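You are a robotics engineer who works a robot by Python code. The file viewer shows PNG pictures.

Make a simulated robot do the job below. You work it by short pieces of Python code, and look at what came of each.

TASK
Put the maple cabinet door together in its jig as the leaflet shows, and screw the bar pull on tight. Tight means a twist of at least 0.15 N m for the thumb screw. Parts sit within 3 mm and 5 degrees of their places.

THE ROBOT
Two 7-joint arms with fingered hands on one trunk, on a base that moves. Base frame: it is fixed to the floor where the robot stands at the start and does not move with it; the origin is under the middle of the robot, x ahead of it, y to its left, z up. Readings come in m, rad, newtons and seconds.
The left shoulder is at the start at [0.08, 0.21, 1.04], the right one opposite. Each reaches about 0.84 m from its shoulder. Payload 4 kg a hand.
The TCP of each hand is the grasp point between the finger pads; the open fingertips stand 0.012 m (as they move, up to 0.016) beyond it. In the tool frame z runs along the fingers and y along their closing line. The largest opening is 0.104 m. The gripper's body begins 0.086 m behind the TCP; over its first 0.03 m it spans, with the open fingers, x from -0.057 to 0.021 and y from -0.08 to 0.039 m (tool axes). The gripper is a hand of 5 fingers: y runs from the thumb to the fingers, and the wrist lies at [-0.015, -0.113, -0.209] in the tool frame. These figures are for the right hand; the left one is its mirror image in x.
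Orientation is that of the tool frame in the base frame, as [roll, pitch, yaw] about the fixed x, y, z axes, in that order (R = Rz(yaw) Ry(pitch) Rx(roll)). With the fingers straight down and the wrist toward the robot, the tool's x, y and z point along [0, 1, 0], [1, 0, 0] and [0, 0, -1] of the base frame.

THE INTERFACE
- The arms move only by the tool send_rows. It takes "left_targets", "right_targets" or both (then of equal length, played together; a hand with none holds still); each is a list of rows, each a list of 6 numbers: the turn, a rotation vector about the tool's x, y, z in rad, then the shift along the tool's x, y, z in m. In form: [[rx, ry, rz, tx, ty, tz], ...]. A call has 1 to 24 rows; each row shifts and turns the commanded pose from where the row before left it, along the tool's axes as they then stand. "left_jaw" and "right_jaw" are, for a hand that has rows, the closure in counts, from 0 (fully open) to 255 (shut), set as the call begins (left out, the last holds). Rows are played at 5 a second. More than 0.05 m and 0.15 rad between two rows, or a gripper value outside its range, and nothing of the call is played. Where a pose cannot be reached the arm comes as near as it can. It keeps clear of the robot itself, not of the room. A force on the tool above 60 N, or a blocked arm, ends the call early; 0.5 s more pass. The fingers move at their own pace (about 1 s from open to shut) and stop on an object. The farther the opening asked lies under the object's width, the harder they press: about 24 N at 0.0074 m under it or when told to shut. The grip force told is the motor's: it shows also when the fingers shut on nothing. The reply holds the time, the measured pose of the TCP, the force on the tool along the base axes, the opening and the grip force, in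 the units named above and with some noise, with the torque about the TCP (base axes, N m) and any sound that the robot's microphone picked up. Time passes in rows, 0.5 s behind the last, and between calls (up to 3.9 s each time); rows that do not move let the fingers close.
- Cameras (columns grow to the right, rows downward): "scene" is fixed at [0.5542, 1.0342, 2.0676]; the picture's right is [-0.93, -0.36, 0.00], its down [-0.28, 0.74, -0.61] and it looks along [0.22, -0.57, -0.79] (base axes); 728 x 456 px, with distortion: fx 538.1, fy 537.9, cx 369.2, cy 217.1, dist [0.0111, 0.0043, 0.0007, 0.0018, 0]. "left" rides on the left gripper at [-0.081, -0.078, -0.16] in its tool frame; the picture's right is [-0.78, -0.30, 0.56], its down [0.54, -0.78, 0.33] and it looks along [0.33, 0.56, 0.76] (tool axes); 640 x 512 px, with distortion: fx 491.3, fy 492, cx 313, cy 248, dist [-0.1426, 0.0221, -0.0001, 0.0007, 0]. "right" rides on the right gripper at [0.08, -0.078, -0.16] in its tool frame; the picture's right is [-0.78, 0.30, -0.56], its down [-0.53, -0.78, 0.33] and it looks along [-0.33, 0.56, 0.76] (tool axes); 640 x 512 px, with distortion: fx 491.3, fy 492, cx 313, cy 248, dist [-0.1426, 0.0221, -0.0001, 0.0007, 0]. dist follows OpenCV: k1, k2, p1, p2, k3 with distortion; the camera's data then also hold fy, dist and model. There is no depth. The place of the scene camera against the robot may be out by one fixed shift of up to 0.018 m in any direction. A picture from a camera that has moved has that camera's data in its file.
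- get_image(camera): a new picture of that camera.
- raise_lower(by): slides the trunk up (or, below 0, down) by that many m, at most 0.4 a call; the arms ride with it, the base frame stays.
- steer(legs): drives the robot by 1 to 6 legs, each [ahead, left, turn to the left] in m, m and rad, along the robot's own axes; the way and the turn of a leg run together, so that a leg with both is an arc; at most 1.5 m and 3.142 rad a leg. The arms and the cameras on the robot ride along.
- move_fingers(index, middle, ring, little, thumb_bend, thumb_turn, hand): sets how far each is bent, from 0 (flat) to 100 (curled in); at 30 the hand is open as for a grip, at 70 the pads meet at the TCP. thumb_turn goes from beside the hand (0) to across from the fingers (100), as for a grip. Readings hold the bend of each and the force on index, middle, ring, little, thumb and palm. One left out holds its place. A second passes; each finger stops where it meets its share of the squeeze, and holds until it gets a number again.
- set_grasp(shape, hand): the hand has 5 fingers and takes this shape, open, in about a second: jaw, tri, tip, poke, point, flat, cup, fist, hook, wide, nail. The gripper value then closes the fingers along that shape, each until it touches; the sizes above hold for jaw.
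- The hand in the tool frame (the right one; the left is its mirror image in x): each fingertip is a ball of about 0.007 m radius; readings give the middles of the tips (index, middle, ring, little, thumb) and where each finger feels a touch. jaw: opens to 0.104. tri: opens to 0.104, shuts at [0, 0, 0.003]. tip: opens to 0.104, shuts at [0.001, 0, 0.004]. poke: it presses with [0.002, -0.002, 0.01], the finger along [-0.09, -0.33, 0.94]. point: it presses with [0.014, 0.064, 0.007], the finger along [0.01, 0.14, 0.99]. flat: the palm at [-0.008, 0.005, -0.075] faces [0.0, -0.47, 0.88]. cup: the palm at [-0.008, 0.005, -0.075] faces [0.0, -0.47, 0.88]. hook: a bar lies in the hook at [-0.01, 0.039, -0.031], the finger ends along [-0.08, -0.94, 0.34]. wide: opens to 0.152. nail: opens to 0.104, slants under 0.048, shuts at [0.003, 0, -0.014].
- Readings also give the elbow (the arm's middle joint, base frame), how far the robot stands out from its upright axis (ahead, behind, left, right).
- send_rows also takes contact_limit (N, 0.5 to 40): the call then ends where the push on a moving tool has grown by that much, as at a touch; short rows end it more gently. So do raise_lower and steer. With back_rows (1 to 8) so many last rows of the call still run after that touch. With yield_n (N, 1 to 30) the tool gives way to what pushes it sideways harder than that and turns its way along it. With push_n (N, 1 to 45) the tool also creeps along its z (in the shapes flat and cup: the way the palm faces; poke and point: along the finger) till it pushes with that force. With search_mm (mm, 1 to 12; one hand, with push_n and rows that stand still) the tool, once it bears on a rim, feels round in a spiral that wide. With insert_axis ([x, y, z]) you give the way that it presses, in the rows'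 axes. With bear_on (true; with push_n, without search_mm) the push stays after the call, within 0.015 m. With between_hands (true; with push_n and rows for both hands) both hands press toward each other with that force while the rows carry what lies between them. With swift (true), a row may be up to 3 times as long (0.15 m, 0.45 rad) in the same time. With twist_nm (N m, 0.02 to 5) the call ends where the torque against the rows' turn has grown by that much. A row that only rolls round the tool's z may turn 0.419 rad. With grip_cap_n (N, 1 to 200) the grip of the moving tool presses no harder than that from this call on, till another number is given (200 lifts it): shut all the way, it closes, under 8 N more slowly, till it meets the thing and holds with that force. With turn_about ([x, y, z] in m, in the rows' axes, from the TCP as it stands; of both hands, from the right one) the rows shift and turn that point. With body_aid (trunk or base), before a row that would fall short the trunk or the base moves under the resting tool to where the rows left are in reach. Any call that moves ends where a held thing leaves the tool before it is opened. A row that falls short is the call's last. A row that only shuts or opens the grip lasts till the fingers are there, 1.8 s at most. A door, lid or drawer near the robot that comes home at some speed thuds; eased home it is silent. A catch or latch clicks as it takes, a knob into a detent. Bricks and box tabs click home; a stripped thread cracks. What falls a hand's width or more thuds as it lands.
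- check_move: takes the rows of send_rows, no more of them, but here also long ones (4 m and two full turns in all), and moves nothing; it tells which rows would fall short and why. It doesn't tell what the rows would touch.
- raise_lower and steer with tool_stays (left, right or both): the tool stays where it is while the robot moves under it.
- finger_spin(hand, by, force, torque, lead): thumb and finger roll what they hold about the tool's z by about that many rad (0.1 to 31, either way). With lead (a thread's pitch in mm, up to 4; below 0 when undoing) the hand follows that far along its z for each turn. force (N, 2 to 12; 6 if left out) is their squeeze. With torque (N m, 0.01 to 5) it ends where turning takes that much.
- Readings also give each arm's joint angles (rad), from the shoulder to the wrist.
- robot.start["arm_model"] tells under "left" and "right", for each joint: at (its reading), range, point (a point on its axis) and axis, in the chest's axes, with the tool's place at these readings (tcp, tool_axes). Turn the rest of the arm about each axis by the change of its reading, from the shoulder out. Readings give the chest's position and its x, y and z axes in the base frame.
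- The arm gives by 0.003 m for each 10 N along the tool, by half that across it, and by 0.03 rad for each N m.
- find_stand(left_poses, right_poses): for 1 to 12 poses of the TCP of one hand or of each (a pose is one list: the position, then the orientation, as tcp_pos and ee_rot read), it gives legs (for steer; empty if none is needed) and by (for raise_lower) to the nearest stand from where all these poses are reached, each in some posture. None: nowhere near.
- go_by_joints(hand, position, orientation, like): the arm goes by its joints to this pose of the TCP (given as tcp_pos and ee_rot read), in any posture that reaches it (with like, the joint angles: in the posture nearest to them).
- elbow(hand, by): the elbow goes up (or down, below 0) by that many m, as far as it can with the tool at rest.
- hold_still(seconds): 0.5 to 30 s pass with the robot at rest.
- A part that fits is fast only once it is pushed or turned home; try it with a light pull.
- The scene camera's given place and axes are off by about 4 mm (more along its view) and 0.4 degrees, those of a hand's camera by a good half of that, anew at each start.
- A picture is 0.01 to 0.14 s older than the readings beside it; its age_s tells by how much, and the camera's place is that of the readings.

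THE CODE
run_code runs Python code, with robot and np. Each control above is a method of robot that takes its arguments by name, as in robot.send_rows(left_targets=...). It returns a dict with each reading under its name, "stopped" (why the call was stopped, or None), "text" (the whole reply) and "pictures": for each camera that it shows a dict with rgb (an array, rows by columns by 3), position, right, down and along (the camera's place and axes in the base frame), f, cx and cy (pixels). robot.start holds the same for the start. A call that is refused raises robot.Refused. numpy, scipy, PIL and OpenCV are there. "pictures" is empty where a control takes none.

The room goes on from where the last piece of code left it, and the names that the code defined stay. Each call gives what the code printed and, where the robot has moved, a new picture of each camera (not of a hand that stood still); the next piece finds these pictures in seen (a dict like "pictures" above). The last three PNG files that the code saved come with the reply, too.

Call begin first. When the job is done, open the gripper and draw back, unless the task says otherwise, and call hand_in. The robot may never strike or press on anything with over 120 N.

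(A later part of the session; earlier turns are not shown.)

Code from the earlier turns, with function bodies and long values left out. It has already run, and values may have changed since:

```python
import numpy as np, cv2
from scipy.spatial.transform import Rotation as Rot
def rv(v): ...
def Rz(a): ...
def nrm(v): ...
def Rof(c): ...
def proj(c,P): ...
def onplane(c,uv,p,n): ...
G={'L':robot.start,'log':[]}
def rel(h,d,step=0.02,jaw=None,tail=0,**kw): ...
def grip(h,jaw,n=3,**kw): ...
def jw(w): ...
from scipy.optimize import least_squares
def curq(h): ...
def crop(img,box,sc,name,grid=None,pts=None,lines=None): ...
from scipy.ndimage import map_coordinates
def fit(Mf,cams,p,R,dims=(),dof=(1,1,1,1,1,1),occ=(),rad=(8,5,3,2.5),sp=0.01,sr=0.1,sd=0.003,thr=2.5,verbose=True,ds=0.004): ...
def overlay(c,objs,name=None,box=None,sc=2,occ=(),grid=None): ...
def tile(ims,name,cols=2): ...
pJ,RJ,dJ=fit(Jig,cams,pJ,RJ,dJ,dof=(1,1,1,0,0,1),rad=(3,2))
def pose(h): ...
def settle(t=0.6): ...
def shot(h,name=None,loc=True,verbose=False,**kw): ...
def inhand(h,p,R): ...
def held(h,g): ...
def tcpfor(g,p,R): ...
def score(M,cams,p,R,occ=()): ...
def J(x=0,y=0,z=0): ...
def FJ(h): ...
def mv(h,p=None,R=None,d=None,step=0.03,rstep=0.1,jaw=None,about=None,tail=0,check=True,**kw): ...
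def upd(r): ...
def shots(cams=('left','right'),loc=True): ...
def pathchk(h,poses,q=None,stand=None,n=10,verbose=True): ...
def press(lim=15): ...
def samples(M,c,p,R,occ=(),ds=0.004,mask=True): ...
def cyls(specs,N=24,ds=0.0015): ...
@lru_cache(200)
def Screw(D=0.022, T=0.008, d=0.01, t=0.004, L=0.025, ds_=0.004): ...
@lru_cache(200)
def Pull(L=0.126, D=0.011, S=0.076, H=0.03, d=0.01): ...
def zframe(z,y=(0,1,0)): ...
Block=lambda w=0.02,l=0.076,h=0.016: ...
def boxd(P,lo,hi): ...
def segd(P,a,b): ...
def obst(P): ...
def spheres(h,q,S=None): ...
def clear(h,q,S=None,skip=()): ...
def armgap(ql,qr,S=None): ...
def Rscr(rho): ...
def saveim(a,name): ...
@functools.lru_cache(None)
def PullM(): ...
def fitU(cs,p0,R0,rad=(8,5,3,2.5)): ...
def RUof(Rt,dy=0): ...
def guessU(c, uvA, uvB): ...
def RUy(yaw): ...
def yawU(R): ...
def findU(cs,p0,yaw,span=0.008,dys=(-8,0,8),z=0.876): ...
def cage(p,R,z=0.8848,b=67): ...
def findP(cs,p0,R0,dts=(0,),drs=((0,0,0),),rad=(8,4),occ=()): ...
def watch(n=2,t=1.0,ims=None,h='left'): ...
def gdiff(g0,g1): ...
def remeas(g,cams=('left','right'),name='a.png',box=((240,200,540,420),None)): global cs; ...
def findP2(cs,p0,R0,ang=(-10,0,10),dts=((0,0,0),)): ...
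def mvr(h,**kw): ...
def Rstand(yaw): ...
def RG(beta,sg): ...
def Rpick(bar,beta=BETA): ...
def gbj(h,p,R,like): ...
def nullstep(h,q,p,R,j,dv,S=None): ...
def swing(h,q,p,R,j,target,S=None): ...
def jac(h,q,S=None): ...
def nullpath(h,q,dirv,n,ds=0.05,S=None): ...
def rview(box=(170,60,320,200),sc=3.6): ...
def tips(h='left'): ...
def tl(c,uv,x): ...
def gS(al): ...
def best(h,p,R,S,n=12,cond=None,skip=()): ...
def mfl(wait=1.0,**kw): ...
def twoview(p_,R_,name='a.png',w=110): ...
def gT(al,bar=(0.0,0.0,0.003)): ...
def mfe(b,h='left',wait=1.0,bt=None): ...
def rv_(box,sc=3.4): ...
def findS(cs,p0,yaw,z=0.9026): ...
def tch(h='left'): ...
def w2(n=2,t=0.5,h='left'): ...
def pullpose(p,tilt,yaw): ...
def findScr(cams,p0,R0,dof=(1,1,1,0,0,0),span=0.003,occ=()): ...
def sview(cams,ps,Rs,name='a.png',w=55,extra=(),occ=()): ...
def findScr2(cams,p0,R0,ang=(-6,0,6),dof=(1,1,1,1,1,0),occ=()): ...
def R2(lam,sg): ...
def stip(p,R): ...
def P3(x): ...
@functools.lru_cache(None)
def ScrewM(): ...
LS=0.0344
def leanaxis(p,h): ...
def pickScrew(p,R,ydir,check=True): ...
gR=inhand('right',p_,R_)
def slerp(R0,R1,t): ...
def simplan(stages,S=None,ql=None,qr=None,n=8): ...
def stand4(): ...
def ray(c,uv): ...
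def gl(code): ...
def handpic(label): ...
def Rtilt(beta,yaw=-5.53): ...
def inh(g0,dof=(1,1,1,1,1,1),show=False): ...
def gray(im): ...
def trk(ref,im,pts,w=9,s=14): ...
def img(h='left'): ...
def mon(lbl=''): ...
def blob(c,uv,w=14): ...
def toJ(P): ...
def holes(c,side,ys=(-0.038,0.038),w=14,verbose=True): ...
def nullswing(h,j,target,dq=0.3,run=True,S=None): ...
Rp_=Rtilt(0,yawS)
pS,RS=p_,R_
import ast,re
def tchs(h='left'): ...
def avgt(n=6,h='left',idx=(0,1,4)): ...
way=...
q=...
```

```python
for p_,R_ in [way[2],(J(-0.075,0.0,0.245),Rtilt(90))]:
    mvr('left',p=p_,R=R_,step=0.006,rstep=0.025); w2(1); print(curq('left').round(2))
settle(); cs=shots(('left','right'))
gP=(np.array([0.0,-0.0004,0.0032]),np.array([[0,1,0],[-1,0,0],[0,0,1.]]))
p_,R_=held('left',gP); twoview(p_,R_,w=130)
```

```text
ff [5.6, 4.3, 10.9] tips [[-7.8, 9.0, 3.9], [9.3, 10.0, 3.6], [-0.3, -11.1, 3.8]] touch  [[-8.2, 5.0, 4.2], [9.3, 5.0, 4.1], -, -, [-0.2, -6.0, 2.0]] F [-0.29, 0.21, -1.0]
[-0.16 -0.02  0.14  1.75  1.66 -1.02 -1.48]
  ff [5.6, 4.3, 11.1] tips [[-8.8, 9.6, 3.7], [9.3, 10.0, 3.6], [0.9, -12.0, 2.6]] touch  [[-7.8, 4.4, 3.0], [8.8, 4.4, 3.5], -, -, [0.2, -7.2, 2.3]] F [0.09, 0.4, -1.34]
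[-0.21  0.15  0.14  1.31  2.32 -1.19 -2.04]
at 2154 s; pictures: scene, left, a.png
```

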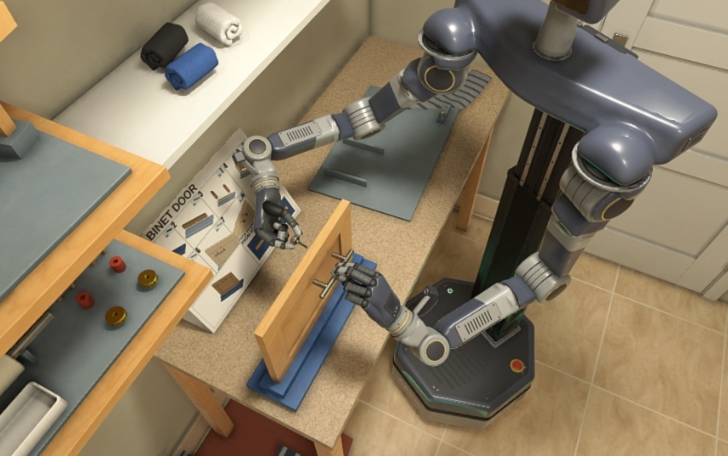

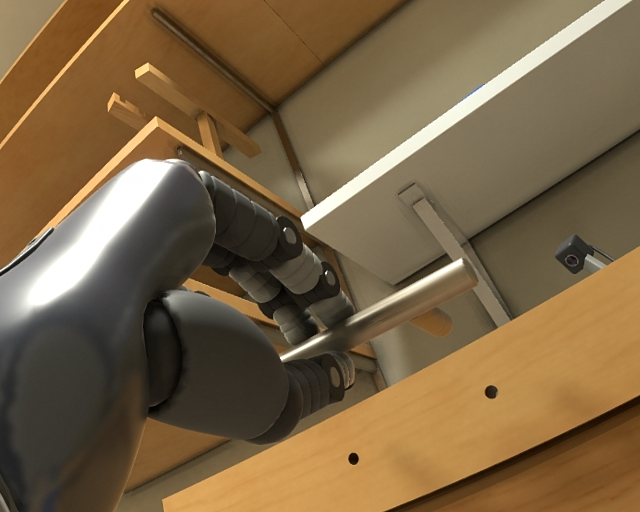

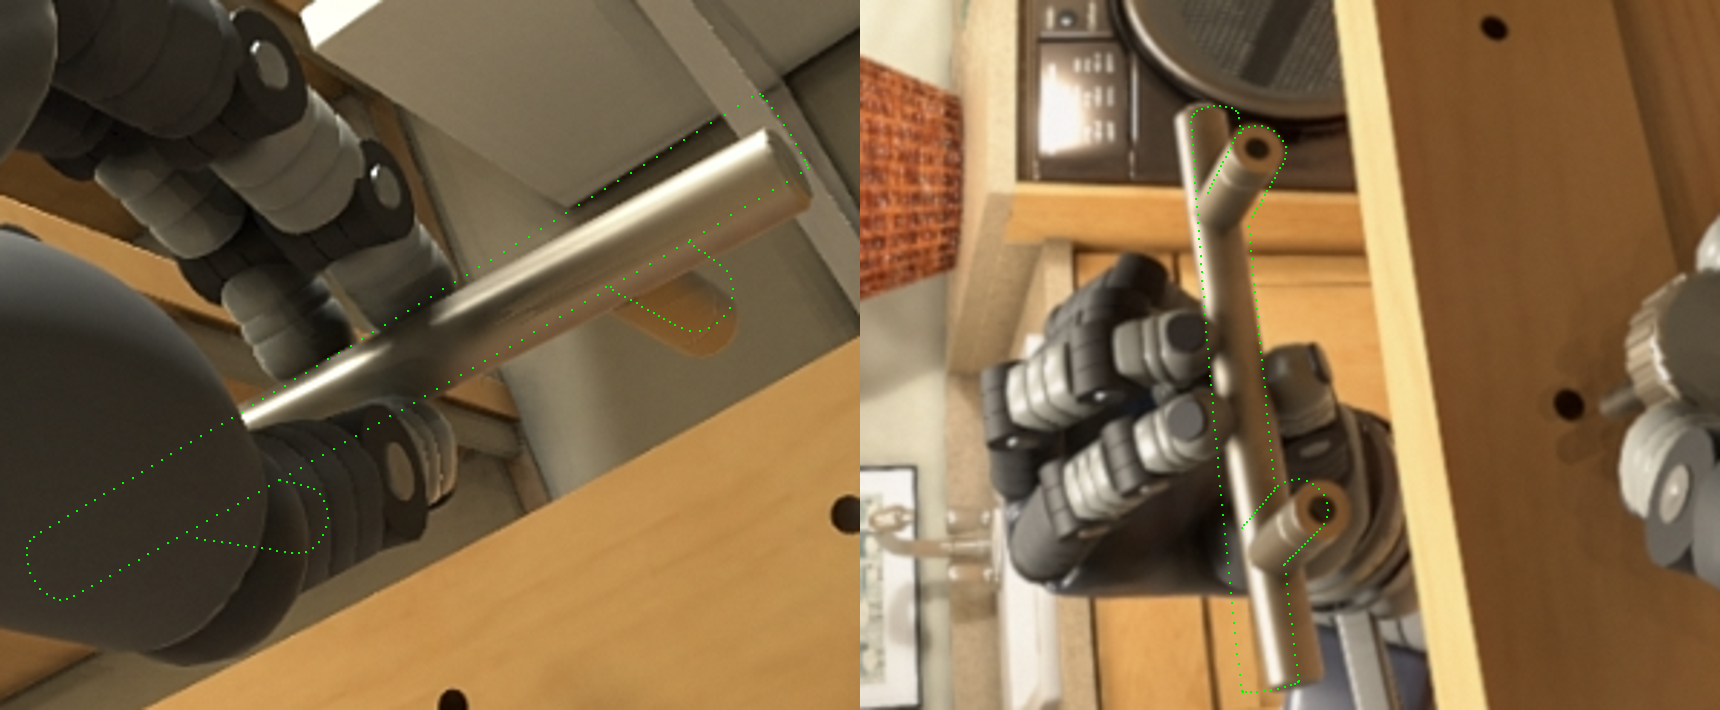

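```python
YH=0.0005; ZH=0.2112
def HP(side,y): return J(side*0.0095,y+YH,ZH)
def tie(c,side,ys=(-0.038,0.038),verbose=True,w=12):
    # small camera correction so that the holes land on their model places
    obs=[]
    for y in ys:
        uv=proj(c,HP(side,y)).ravel(); b_,ar=blob(c,uv,w); obs.append((HP(side,y),b_))
    def mkc(x):
        d=dict(c); dR=rv(x[3:]); d['position']=np.array(c['position'])+x[:3]
        for k in ('right','down','along'): d[k]=dR@np.array(c[k])
        return d
    def res(x):
        d=mkc(x); return np.r_[np.concatenate([(proj(d,P).ravel()-uv)/0.25 for P,uv in obs]),x[:3]/0.001,x[3:]/0.002]
    s=least_squares(res,np.zeros(6),x_scale=1e-3)
    if verbose: print('tie',c['h'],(s.x[:3]@RJ*1000).round(2),np.degrees(s.x[3:]).round(2),'res px',(s.fun[:2*len(obs)]*0.25).round(2))
    return mkc(s.x)
cl=tie(cs[0],-1); cr=tie(cs[1],1); cs=[cl,cr]
def PJ(p,R):
    e=[(toJ(p+R@np.array([0,s,0.032]))-np.array([-0.0095,YH,ZH]))*1000 for s in (-0.038,0.038)]; e.sort(key=lambda v:v[1])
    print(' post ends vs holes mm: right',(e[0]+[0,38,0]).round(2),'left',(e[1]-[0,38,0]).round(2),'posts dir',(R[:,2]@RJ).round(3)); return e
p0=p_+np.array([0,0,-0.001]); R0=rv(RJ[:,0]*0.06)@R_
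for sg in (1,-1):
    R0=rv(RJ[:,0]*0.05*sg)@R_
    p1_,R1_=findP2(cs,p0,R0,ang=(-4,0,4))[:2]; PJ(p1_,R1_)
    if sg==1: pa,Ra=p1_,R1_
twoview(pa,Ra,w=130)
```

```text
tie left [ 0.27 -0.74 -0.11] [-0.01  0.01 -0.05] res px [ 0.   -0.02  0.02  0.02]
tie right [-0.86  0.53  0.02] [-0.04  0.03 -0.01] res px [-0.12 -0.08  0.11  0.09]
score 0.92 p [0.8115 0.5231 1.1478] posts [ 0.994 -0.104 -0.032] bar [0.106 0.992 0.071] ends [0.8473 0.5575 1.1495] [0.8392 0.4821 1.1441]
 post ends vs holes mm: right [-32.37  -0.08  27.49] left [-31.6   -0.27  32.9 ] posts dir [ 0.999 -0.008 -0.032]
score 0.91 p [0.8114 0.5231 1.1478] posts [ 0.994 -0.105 -0.032] bar [0.107 0.992 0.071] ends [0.8473 0.5575 1.1495] [0.8391 0.4821 1.1441]
 post ends vs holes mm: right [-32.45  -0.07  27.47] left [-31.64  -0.27  32.89] posts dir [ 0.999 -0.008 -0.032]
at 2154 s; pictures: a.png
```

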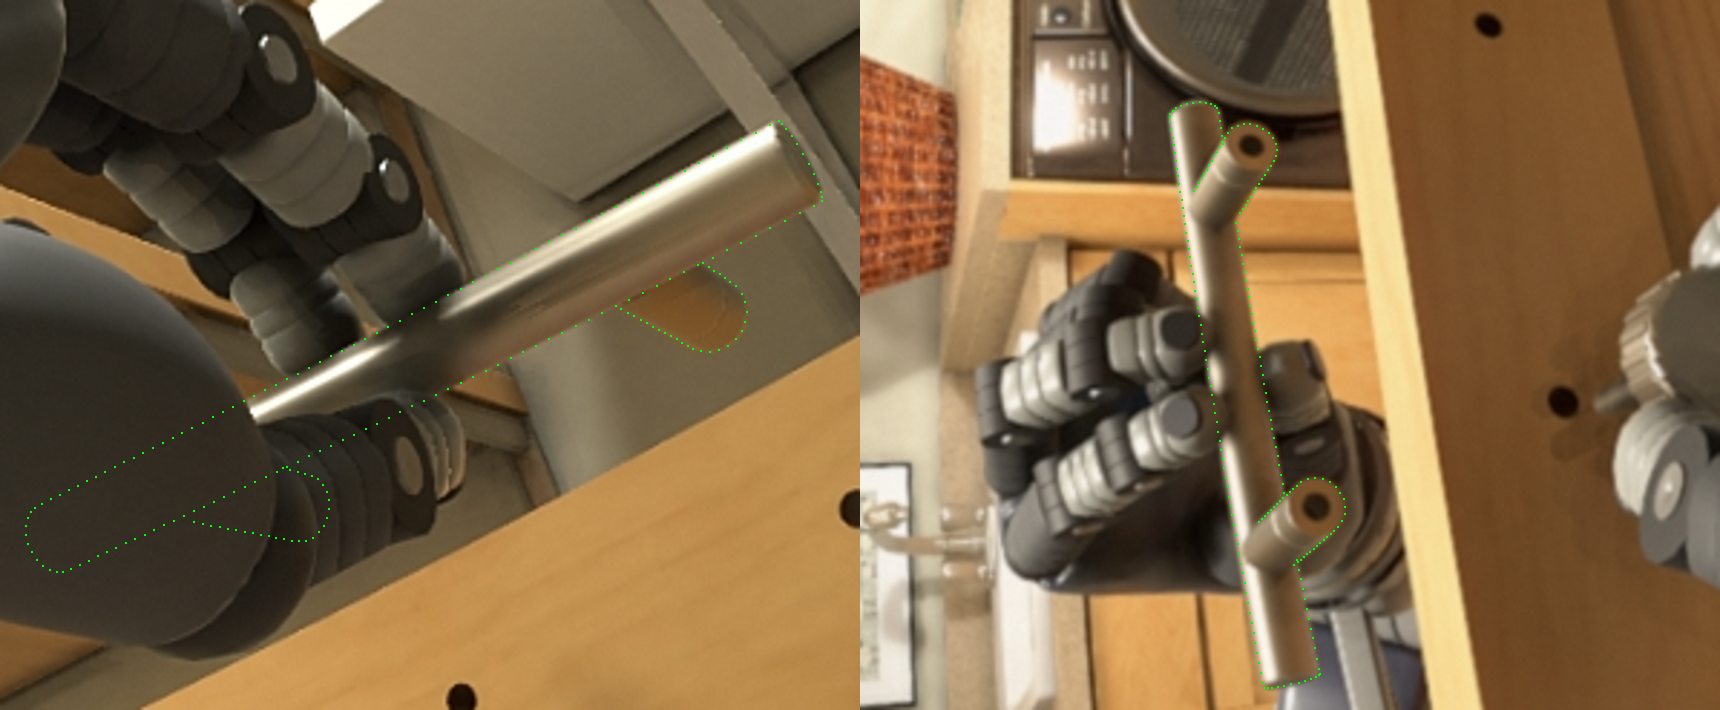

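```python
gP=inhand('left',pa,Ra); print(gP)
sgn=np.sign(Ra[:,1]@RJ[:,1]); RPt=np.c_[np.cross(sgn*RJ[:,1],RJ[:,0]),sgn*RJ[:,1],RJ[:,0]]
def putP(dx,dy,dz,R=None,step=0.003,**kw):
    p=J(-0.0415+dx,YH+dy,ZH+dz); t=tcpfor(gP,p,RPt if R is None else R); return mv('left',p=t[0],R=t[1],step=step,rstep=0.015,**kw)
def measP(show=True,upd_=True):
    global cs,gP
    settle(); c=shots(('left','right')); cs=[tie(c[0],-1,verbose=False),tie(c[1],1,verbose=False)]
    p,R=held('left',gP); p,R=findP2(cs,p,R,ang=(0,))[:2]; PJ(p,R); g=inhand('left',p,R)
    print('  in hand',(g[0]*1000).round(2),'rot change deg',np.degrees(Rot.from_matrix(g[1]@gP[1].T).as_rotvec()).round(2),'ff',[G['L']['left_finger forces'][i] for i in (0,1,4)])
    if upd_: gP=g
    if show: twoview(p,R,w=130)
    return p,R
putP(-0.030,0,0.030); measP(False)
for i in range(3):
    upd(robot.hold_still(seconds=6)); measP(i==2)
```

```text
(array([ 0.0001, -0.0012,  0.0026]), array([[ 0.0738,  0.9972, -0.0102],
       [-0.9969,  0.0735, -0.0281],
       [-0.0273,  0.0123,  0.9996]]))
score 0.89 p [0.8141 0.5225 1.147 ] posts [ 0.994 -0.109  0.019] bar [0.109 0.994 0.002] ends [0.85   0.5568 1.1477] [0.8417 0.4812 1.1475]
 post ends vs holes mm: right [-29.78  -0.69  30.91] left [-28.81  -0.69  31.06] posts dir [ 1.    -0.013  0.019]
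  in hand [ 0.3  -1.26  2.75] rot change deg [-1.08 -0.83  0.08] ff [6.0, 4.0, 11.1]
score 0.91 p [0.8141 0.5224 1.1474] posts [ 0.996 -0.092  0.001] bar [ 0.092  0.995 -0.025] ends [0.8495 0.5573 1.1465] [0.8425 0.4816 1.1484]
 post ends vs holes mm: right [-29.06  -0.24  31.76] left [-29.4   -0.27  29.86] posts dir [1.    0.004 0.001]
  in hand [ 0.15 -0.88  2.81] rot change deg [ 0.96  1.09 -1.51] ff [6.0, 4.5, 11.6]
score 0.91 p [0.8141 0.522  1.1478] posts [ 0.996 -0.087 -0.007] bar [ 0.086  0.994 -0.068] ends [0.8492 0.557  1.1449] [0.8427 0.4814 1.1501]
 post ends vs holes mm: right [-28.86  -0.43  33.48] left [-29.64  -0.61  28.34] posts dir [ 1.     0.01  -0.007]
  in hand [-0.31 -0.55  2.8 ] rot change deg [ 0.46  0.41 -2.43] ff [5.6, 4.2, 11.1]
score 0.91 p [0.8141 0.522  1.1478] posts [ 0.996 -0.087 -0.008] bar [ 0.086  0.995 -0.046] ends [0.8493 0.557  1.1458] [0.8427 0.4814 1.1493]
 post ends vs holes mm: right [-28.85  -0.45  32.72] left [-29.6   -0.53  29.2 ] posts dir [ 1.     0.009 -0.008]
  in hand [-0.28 -0.48  2.83] rot change deg [ 0.02 -0.06  1.22] ff [5.6, 4.4, 11.3]
at 2176 s; pictures: scene, left, a.png
```

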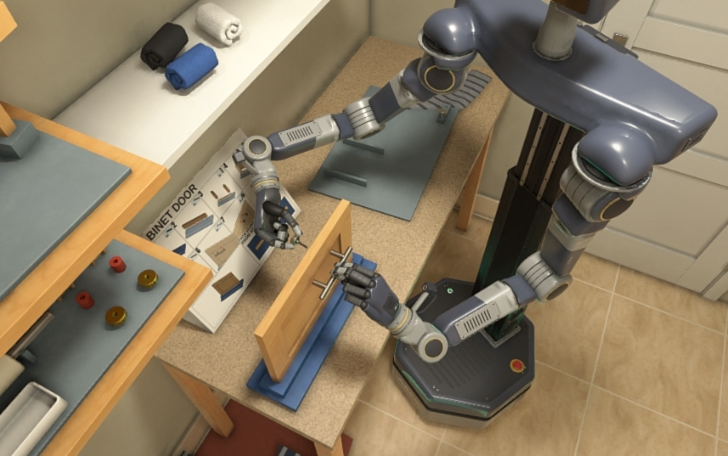

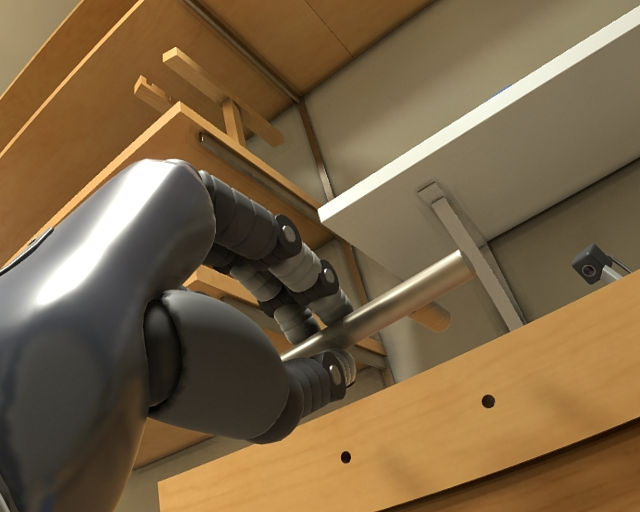

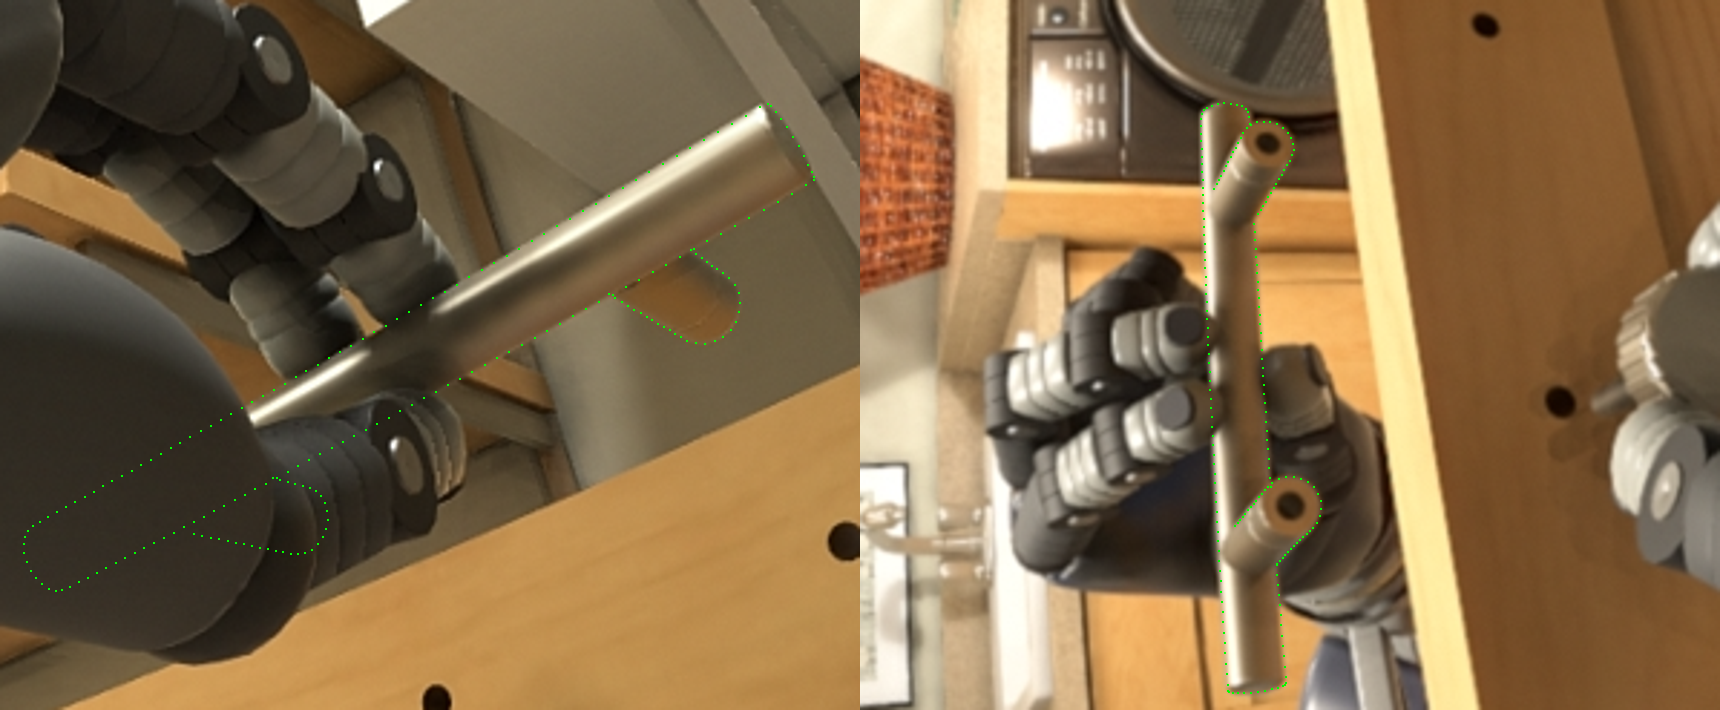

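```python
cr=cs[1]; ps,Rs=held('right',gR)
p2,R2_=findScr2([cr],ps,Rs)[:2]
print(inhand('right',p2,R2_)); print('tips',tips('right')[[0,4]],tch('right'))
ims=[overlay(cr,[(ScrewM(),ps,Rs)],box=(225,300,345,400),sc=7),overlay(cr,[(ScrewM(),p2,R2_)],box=(225,300,345,400),sc=7)]
tile(ims,'a.png'); crop(cr['rgb'],(230,330,300,390),14,'b.png',grid=5)
```

```text
screw score 1.00 [0.9368 0.4628 1.119 ] [-0.891  0.394 -0.224]
(array([-0.0001,  0.0009,  0.0059]), array([[ 0.9893,  0.012 , -0.1457],
       [ 0.0182,  0.9786,  0.2048],
       [ 0.145 , -0.2052,  0.9679]]))
tips [[  0.7  16.2   4.1]
 [  0.4 -15.7   2.7]]  [[-0.1, 11.2, 4.2], -, -, -, [-0.6, -11.0, 3.7]]
at 2176 s; pictures: a.png, b.png
```

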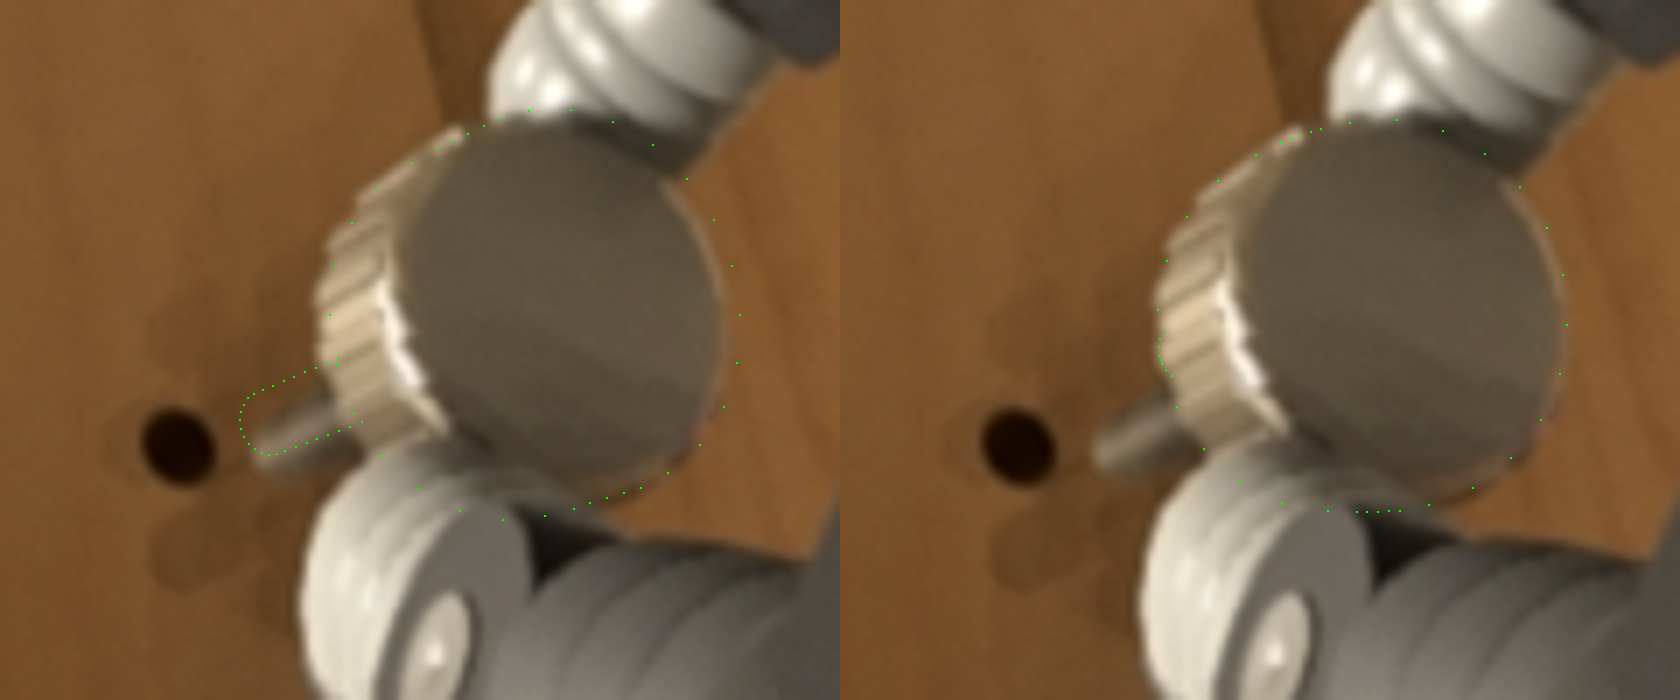

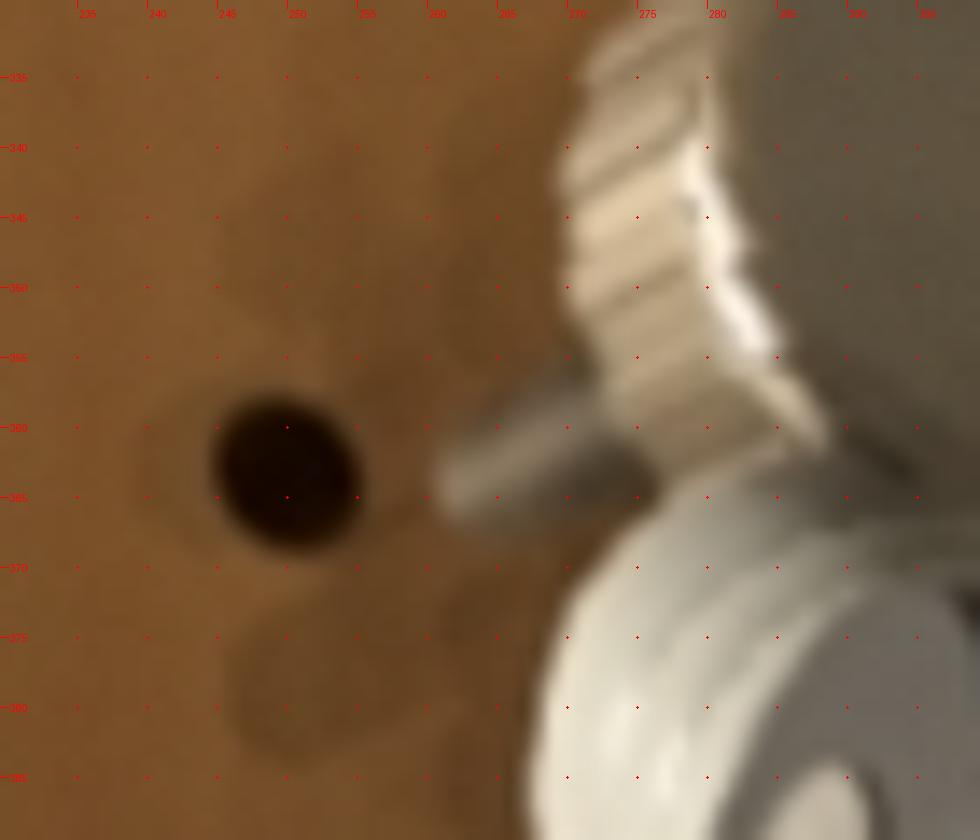

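```python
Rw=Rz(-8)@Rscr(30); pw=J(0.058,-0.085,0.275)
q,e,m=pathchk('right',[(pw,Rw)]); print(clear('right',q))
mvr('right',p=pw,R=Rw,step=0.008,rstep=0.03); settle()
c=shots(('left','right')); cs=[tie(c[0],-1),tie(c[1],1)]
ps,Rs=held('right',gR); ims=[]
for c_ in cs:
    u,v=proj(c_,ps+Rs[:,2]*0.012).ravel(); box=(int(u)-50,int(v)-45,int(u)+50,int(v)+45); print(box)
    ims.append(overlay(c_,[(ScrewM(),ps,Rs)],box=box,sc=9,grid=10))
tile(ims,'a.png')
```

```text
right [0.934 0.425 1.18 ] err 0.0000 margin 0.50 q [ 1.    0.81 -0.94  1.33  1.88 -1.51  0.71] elbow [0.945 0.041 1.135]
(0.06, 'shelf', 21)
tie left [ 0.51 -0.66  0.08] [ 0.01  0.   -0.05] res px [-0.01  0.01  0.04 -0.01]
tie right [-0.4   0.99 -0.84] [ 0.1  -0.03  0.09] res px [ 0.26 -0.26 -0.28  0.27]
(491, 228, 591, 318)
(234, 306, 334, 396)
at 2179 s; pictures: scene, right, a.png
```

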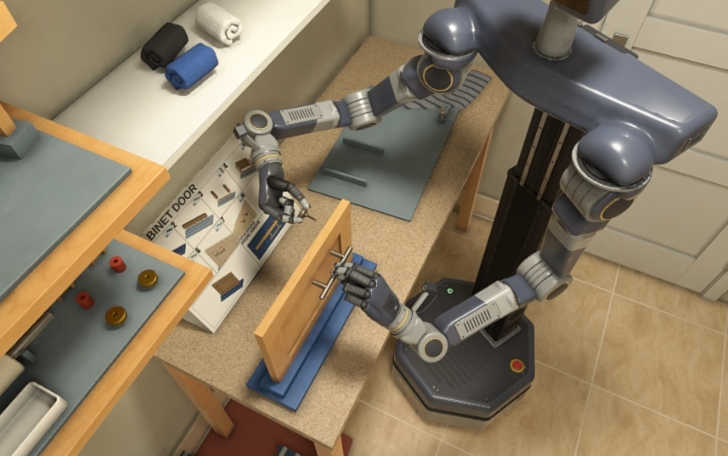

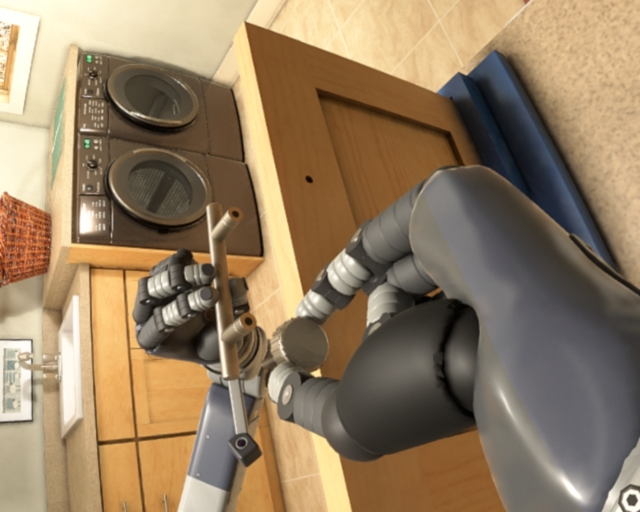

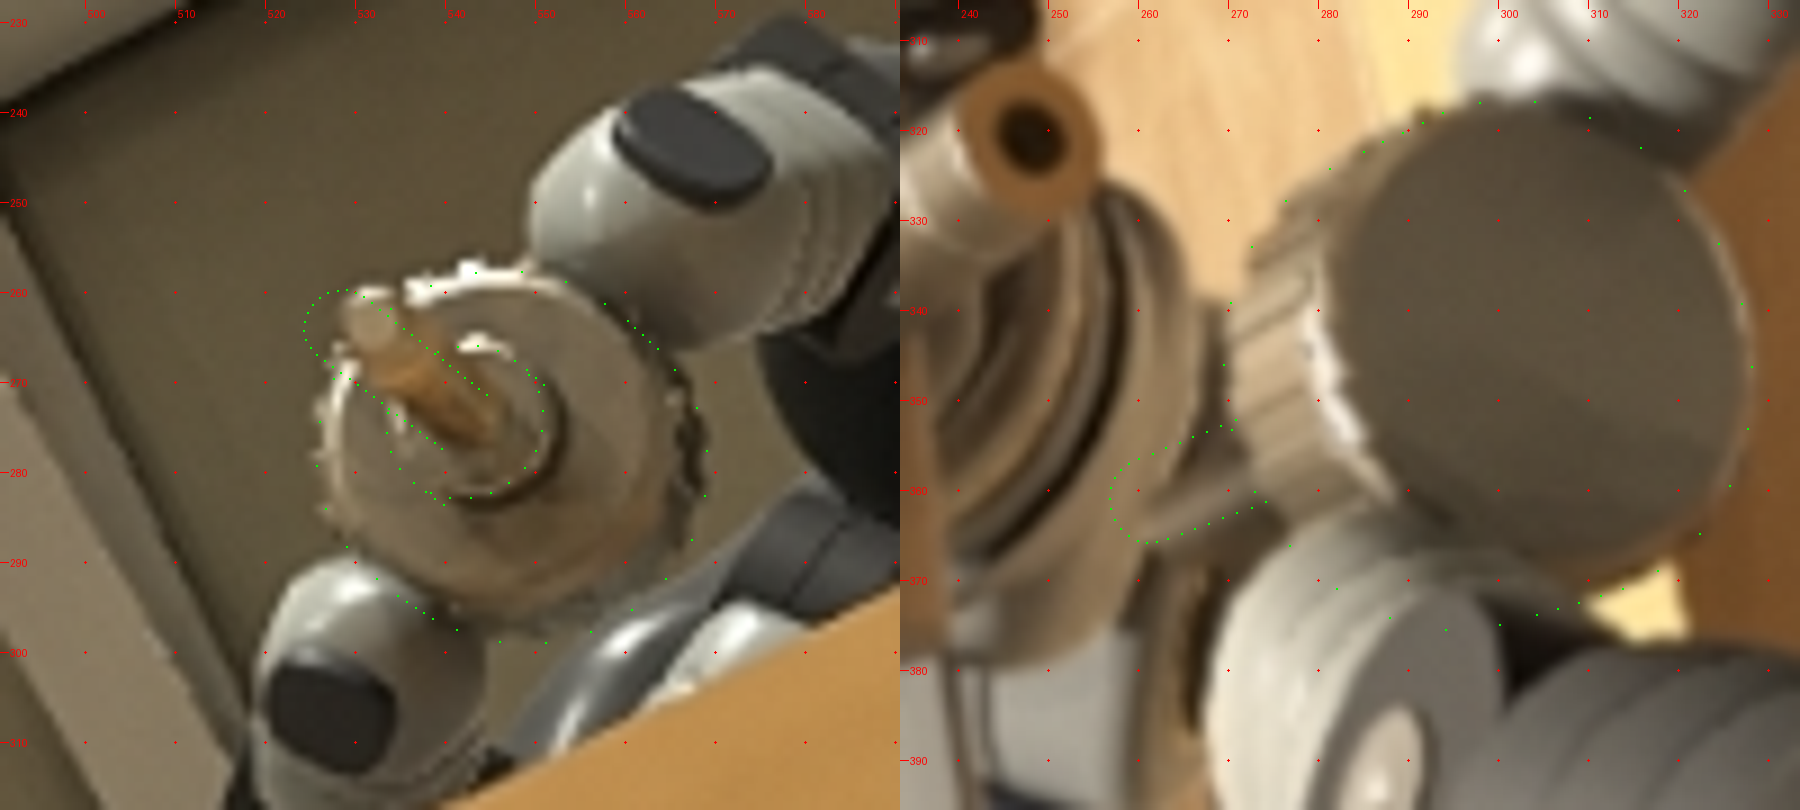

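```python
cl,cr=cs[0],c[1]
def solveS(obs,g0,c_own,sl=1.5,sp=0.001):
    pt,Rt=c_own['tcp']
    def model(x):
        return pt+Rt@(g0[0]+x[:3]), Rt@rv(np.array([x[3],x[4],0]))@g0[1]
    def res(x):
        p,R=model(x); r=[]
        for cc,s,uv in obs:
            e=proj(cc,p+R[:,2]*s).ravel()-uv
            if cc is not c_own: e=e+x[5:7]
            r+=list(e/0.5)
        return np.r_[r,x[:3]/np.array([0.002,sp,0.0015]),x[3:5]/0.1,x[5:7]/sl]
    s=least_squares(res,np.zeros(7),x_scale=[1e-3]*3+[0.02]*2+[1]*2); print('res',s.fun.round(1))
    p,R=model(s.x); g=(Rt.T@(p-pt),Rt.T@R); print('head',(g[0]*1000).round(1),'axis',g[1][:,2].round(3),'tip',((g[0]+g[1][:,2]*LS)*1000).round(1)); return g,p,R
gS0=(np.array([0.0002,0.0002,0.0038]),np.eye(3))
gR,ps,Rs=solveS([(cl,LS,(531.5,263.3)),(cl,0.0101,(543.3,274.3)),(cl,0.0045,(546,276.5)),(cr,LS,(264,363.3)),(cr,-0.0045,(305.3,344.5))],gS0,cr)
print(inhand('right',ps,Rs)[0])
```

```text
res [-0.5  0.8  0.4 -0.4  0.2 -0.4 -0.4  0.5  0.3 -0.5 -0.4 -0.3  0.4  0.2 -0.7 -0.4 -0. ]
head [-0.7 -0.1  4.4] axis [-0.073 -0.016  0.997] tip [-3.2 -0.6 38.7]
[-0.0007 -0.0001  0.0044]
at 2179 s; pictures: none, as the robot has not moved
```

```python
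def RscrG(g,rho=30):
    Rt=Rscr(rho); ax=Rt@g[1][:,2]; w=np.cross(ax,-RJ[:,0]); return rv(w/np.linalg.norm(w)*np.arcsin(np.linalg.norm(w)))@Rt
DS=np.zeros(3)
def putS(depth,y=-0.038,R=None,step=0.003,**kw):
    # depth: how far the tip is past the door's back face
    R=RscrG(gR) if R is None else R
    tipw=HP(1,y)-RJ[:,0]*depth+RJ@DS
    return mv('right',p=tipw-R@(gR[0]+gR[1][:,2]*LS),R=R,step=step,rstep=0.03,**kw)
pP_,RP_=measP(False) if 0 else (None,None)
putS(-0.012,step=0.007); putS(-0.005,step=0.002); settle(); print(curq('right').round(2),clear('right',curq('right')))
cr=shot('right'); hh=holes(cr,1,w=9)
ps,Rs=held('right',gR); print('tip px',proj(cr,stip(ps,Rs)),'tip J',(toJ(stip(ps,Rs))*1000).round(1))
crop(cr['rgb'],(230,330,300,390),14,'b.png',grid=5)
```

```text
[ 0.78  0.84 -0.95  0.95  1.96 -1.51  0.45] (0.036, 'leaf', 12)
right -0.038 px [258.1 364.7] J [  9.5 -37.5 211.5] dia 4.4 loc 0
right 0.038 px [241.4 217.9] J [  9.5  38.7 210.8] dia 5.4 loc 0
tip px [[263.8113 363.5596]] tip J [ 15.  -38.1 211.2]
at 2183 s; pictures: scene, right, b.png
```

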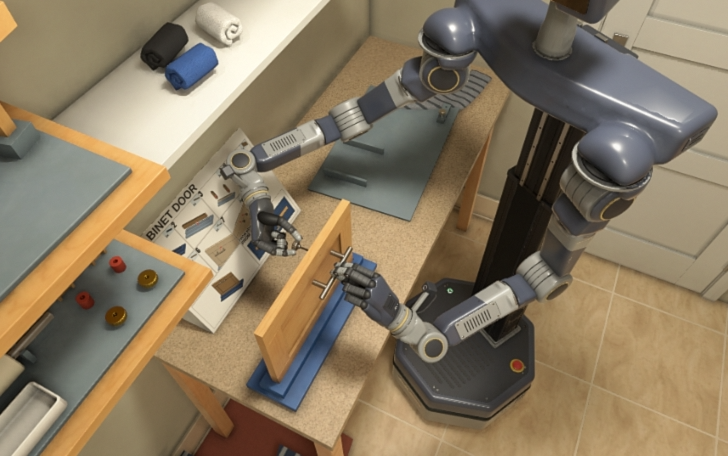

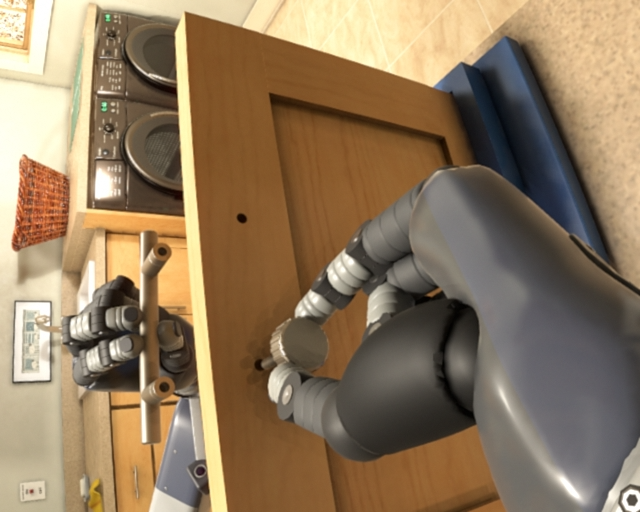

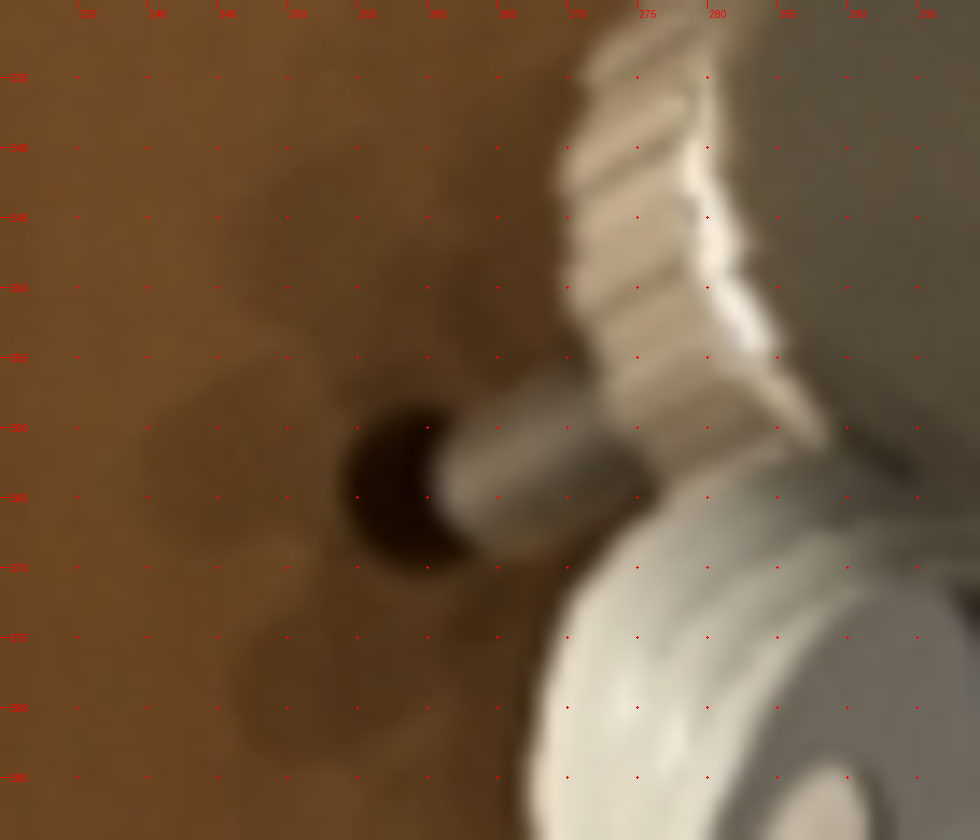

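```python
def measP(show=True,upd_=True):
    global cs,gP
    settle(); c=shots(('left','right')); cs=[tie(c[0],-1,verbose=False),tie(c[1],1,ys=(0.038,),verbose=False)]
    p,R=held('left',gP); p,R=findP2(cs,p,R,ang=(0,))[:2]; PJ(p,R); g=inhand('left',p,R)
    print('  in hand',(g[0]*1000).round(2),'rot change deg',np.degrees(Rot.from_matrix(g[1]@gP[1].T).as_rotvec()).round(2),'ff',[G['L']['left_finger forces'][i] for i in (0,1,4)])
    if upd_: gP=g
    if show: twoview(p,R,w=130)
    return p,R
p_,R_=measP(False)
ptc,Rtc=cs[0]['tcp']
# pull pose in the left camera's own frame
Rc=Rof(cs[0]); gC=(Rc.T@(p_-cs[0]['position']),Rc.T@R_)
putP(-0.016,0,0); settle()
cl=shot('left'); holes(cl,-1,ys=(-0.038,),w=10)
p_=cl['position']+Rof(cl)@gC[0]; R_=Rof(cl)@gC[1]; PJ(p_,R_)
overlay(cl,[(PullM(),p_,R_)],name='a.png',box=(260,210,520,400),sc=5,occ=())
```

```text
score 0.92 p [0.8138 0.522  1.1477] posts [ 0.996 -0.085 -0.002] bar [ 0.084  0.995 -0.047] ends [0.8489 0.5572 1.1458] [0.8425 0.4815 1.1494]
 post ends vs holes mm: right [-29.06  -0.36  32.77] left [-29.96  -0.44  29.2 ] posts dir [ 1.     0.012 -0.002]
  in hand [-0.25 -0.62  2.54] rot change deg [-0.33  0.11 -0.03] ff [5.8, 4.3, 11.3]
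left -0.038 px [453.  327.4] J [ -9.5 -37.5 211.9] dia 5.4 loc 0
 post ends vs holes mm: right [-16.01   0.85   0.94] left [-16.2    0.85   1.18] posts dir [1.    0.002 0.003]
at 2187 s; pictures: scene, left, a.png
```

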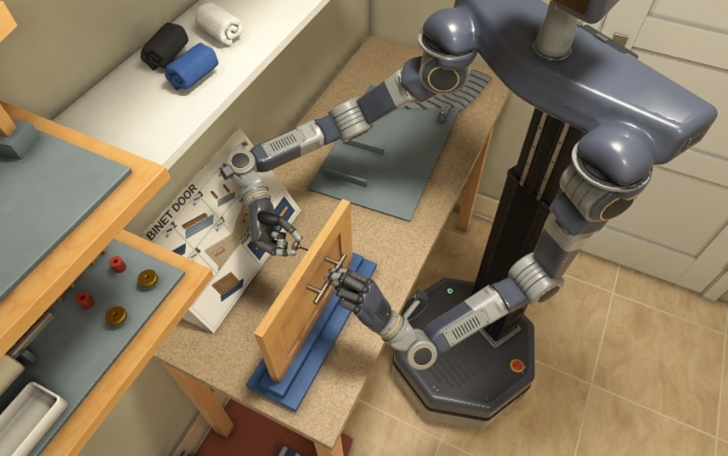

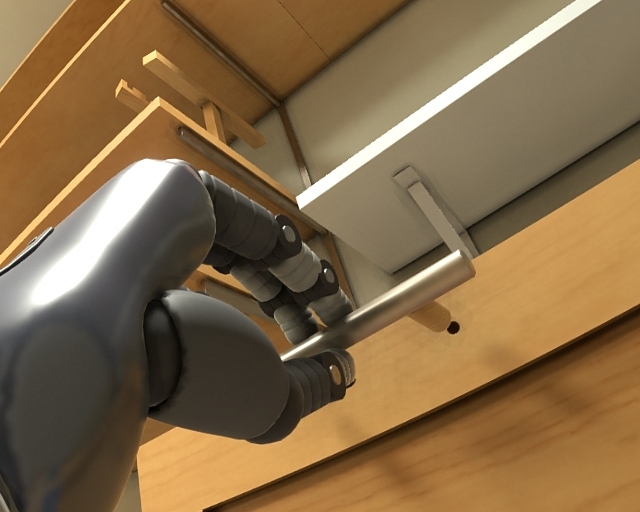

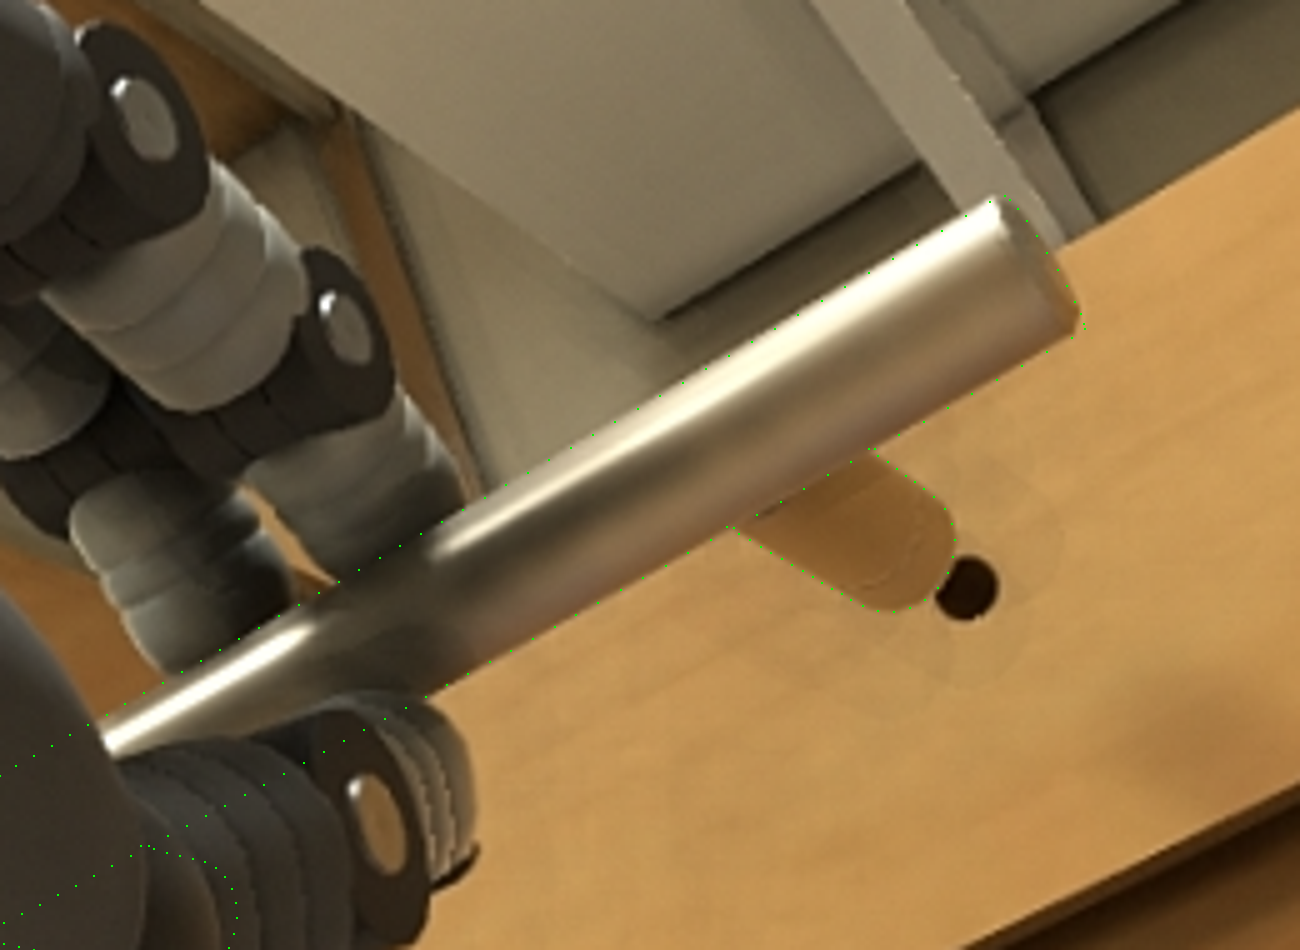

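```python
def edgepts(c,z,ys,x=-0.0095,w=6):
    g=cv2.GaussianBlur(cv2.cvtColor(c['rgb'],cv2.COLOR_RGB2GRAY).astype(np.float32),(0,0),0.7); out=[]
    for y in ys:
        P=J(x,y,z); uv=proj(c,P).ravel(); t=nrm(proj(c,J(x,y+0.002,z)).ravel()-uv); n=np.array([-t[1],t[0]])
        if not(8<uv[0]<632 and 8<uv[1]<504): continue
        s=np.arange(-w,w+0.01,0.25); prof=np.mean([map_coordinates(g,[(uv+k*t)[1]+s*n[1],(uv+k*t)[0]+s*n[0]],order=1) for k in (-3,-1.5,0,1.5,3)],0)
        d=np.abs(np.gradient(prof)); i=np.argmax(d[3:-3])+3; ww=d[max(i-4,0):i+5]**2; s0=(s[max(i-4,0):i+5]*ww).sum()/ww.sum()
        out.append((y,toJ(onplane(c,uv+s0*n,P,RJ[:,0]))[2]))
    return np.array(out)
YT=np.arange(-0.112,-0.07,0.006); YB=np.arange(-0.09,0.05,0.01)
def doorz(c,verbose=False):
    t=edgepts(c,0.2368,YT); b=edgepts(c,0.1848,YB)
    kb=np.polyfit(b[:,0],b[:,1],1); zt=np.median(t[:,1]-kb[0]*(t[:,0]+0.038)); zb=np.polyval(kb,-0.038)
    if verbose: print('  edges top %.2f bottom %.2f slope %.4f'%(zt*1000,zb*1000,kb[0]),(np.std(b[:,1]-np.polyval(kb,b[:,0]))*1000).round(2))
    return zt,zb,kb[0]
zt,zb,sl=doorz(cl,True)
H0=toJ(onplane(cl,(452.8,327.2),HP(-1,-0.038),RJ[:,0])); print(H0*1000,(H0[2]-zb)/(zt-zb)); FH=(H0[2]-zb)/(zt-zb)
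def trackL(show=False,verbose=True):
    global gC,gP,cl
    cl=shot('left'); Rc=Rof(cl); p=cl['position']+Rc@gC[0]; R=Rc@gC[1]
    out=fit(PullM,[cl],p,R,dof=(1,1,0,1,1,1),rad=(7,4,2.5),verbose=False,sp=0.0005,sr=0.03); p,R=out[0],out[1]
    sc=score(PullM(),[cl],p,R)
    gC=(Rc.T@(p-cl['position']),Rc.T@R); zt,zb,sl=doorz(cl)
    e=[toJ(p+R@np.array([0,s,0.032])) for s in (-0.038,0.038)]; e.sort(key=lambda v:v[1]); zh=zb+FH*(zt-zb)
    er=(e[0]-np.array([-0.0095,H0[1],zh]))*1000; el=(e[1]-np.array([-0.0095,H0[1]+0.076,zh+sl*0.076]))*1000
    if verbose: print(' t %.0f'%G['L']['time'],'score',np.round(sc,2),'right',er.round(2),'left',el.round(2),'dir',(R[:,2]@RJ).round(3),'stile h %.2f'%((zt-zb)*1000))
    if show: overlay(cl,[(PullM(),p,R)],name='a.png',box=(260,210,520,400),sc=5)
    return er/1000,el/1000,p,R
def fixL(er,el,dx=0.0,kt=1.0,**kw):
    # turn about the door's normal through the right post and shift so that the right post meets its hole
    p,R=pose('left'); th=-kt*(el[2]-er[2])/0.076; piv=HP(-1,-0.038)+RJ@er; dR=rv(RJ[:,0]*th)
    p1=piv+dR@(p-piv)+RJ@np.array([dx,-er[1],-er[2]])
    return mv('left',p=p1,R=dR@R,step=kw.pop('step',0.002),rstep=0.02,**kw)
er,el,_,_=trackL()
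fixL(er,el,dx=0.012); settle(); er,el,_,_=trackL(True)
```

```text
edges top 236.13 bottom 183.81 slope -0.0012 0.02
[ -9.5    -37.3928 212.0027] 0.5388617047543918
 t 2187 score 0.96 right [-16.09   0.59   0.11] left [-16.12   0.59   0.1 ] dir [1.    0.    0.001] stile h 52.32
 t 2189 score 0.95 right [-5.44 -0.79  0.33] left [-4.8  -0.8  -0.58] dir [ 0.999 -0.009 -0.041] stile h 52.01
at 2189 s; pictures: scene, left, a.png
```

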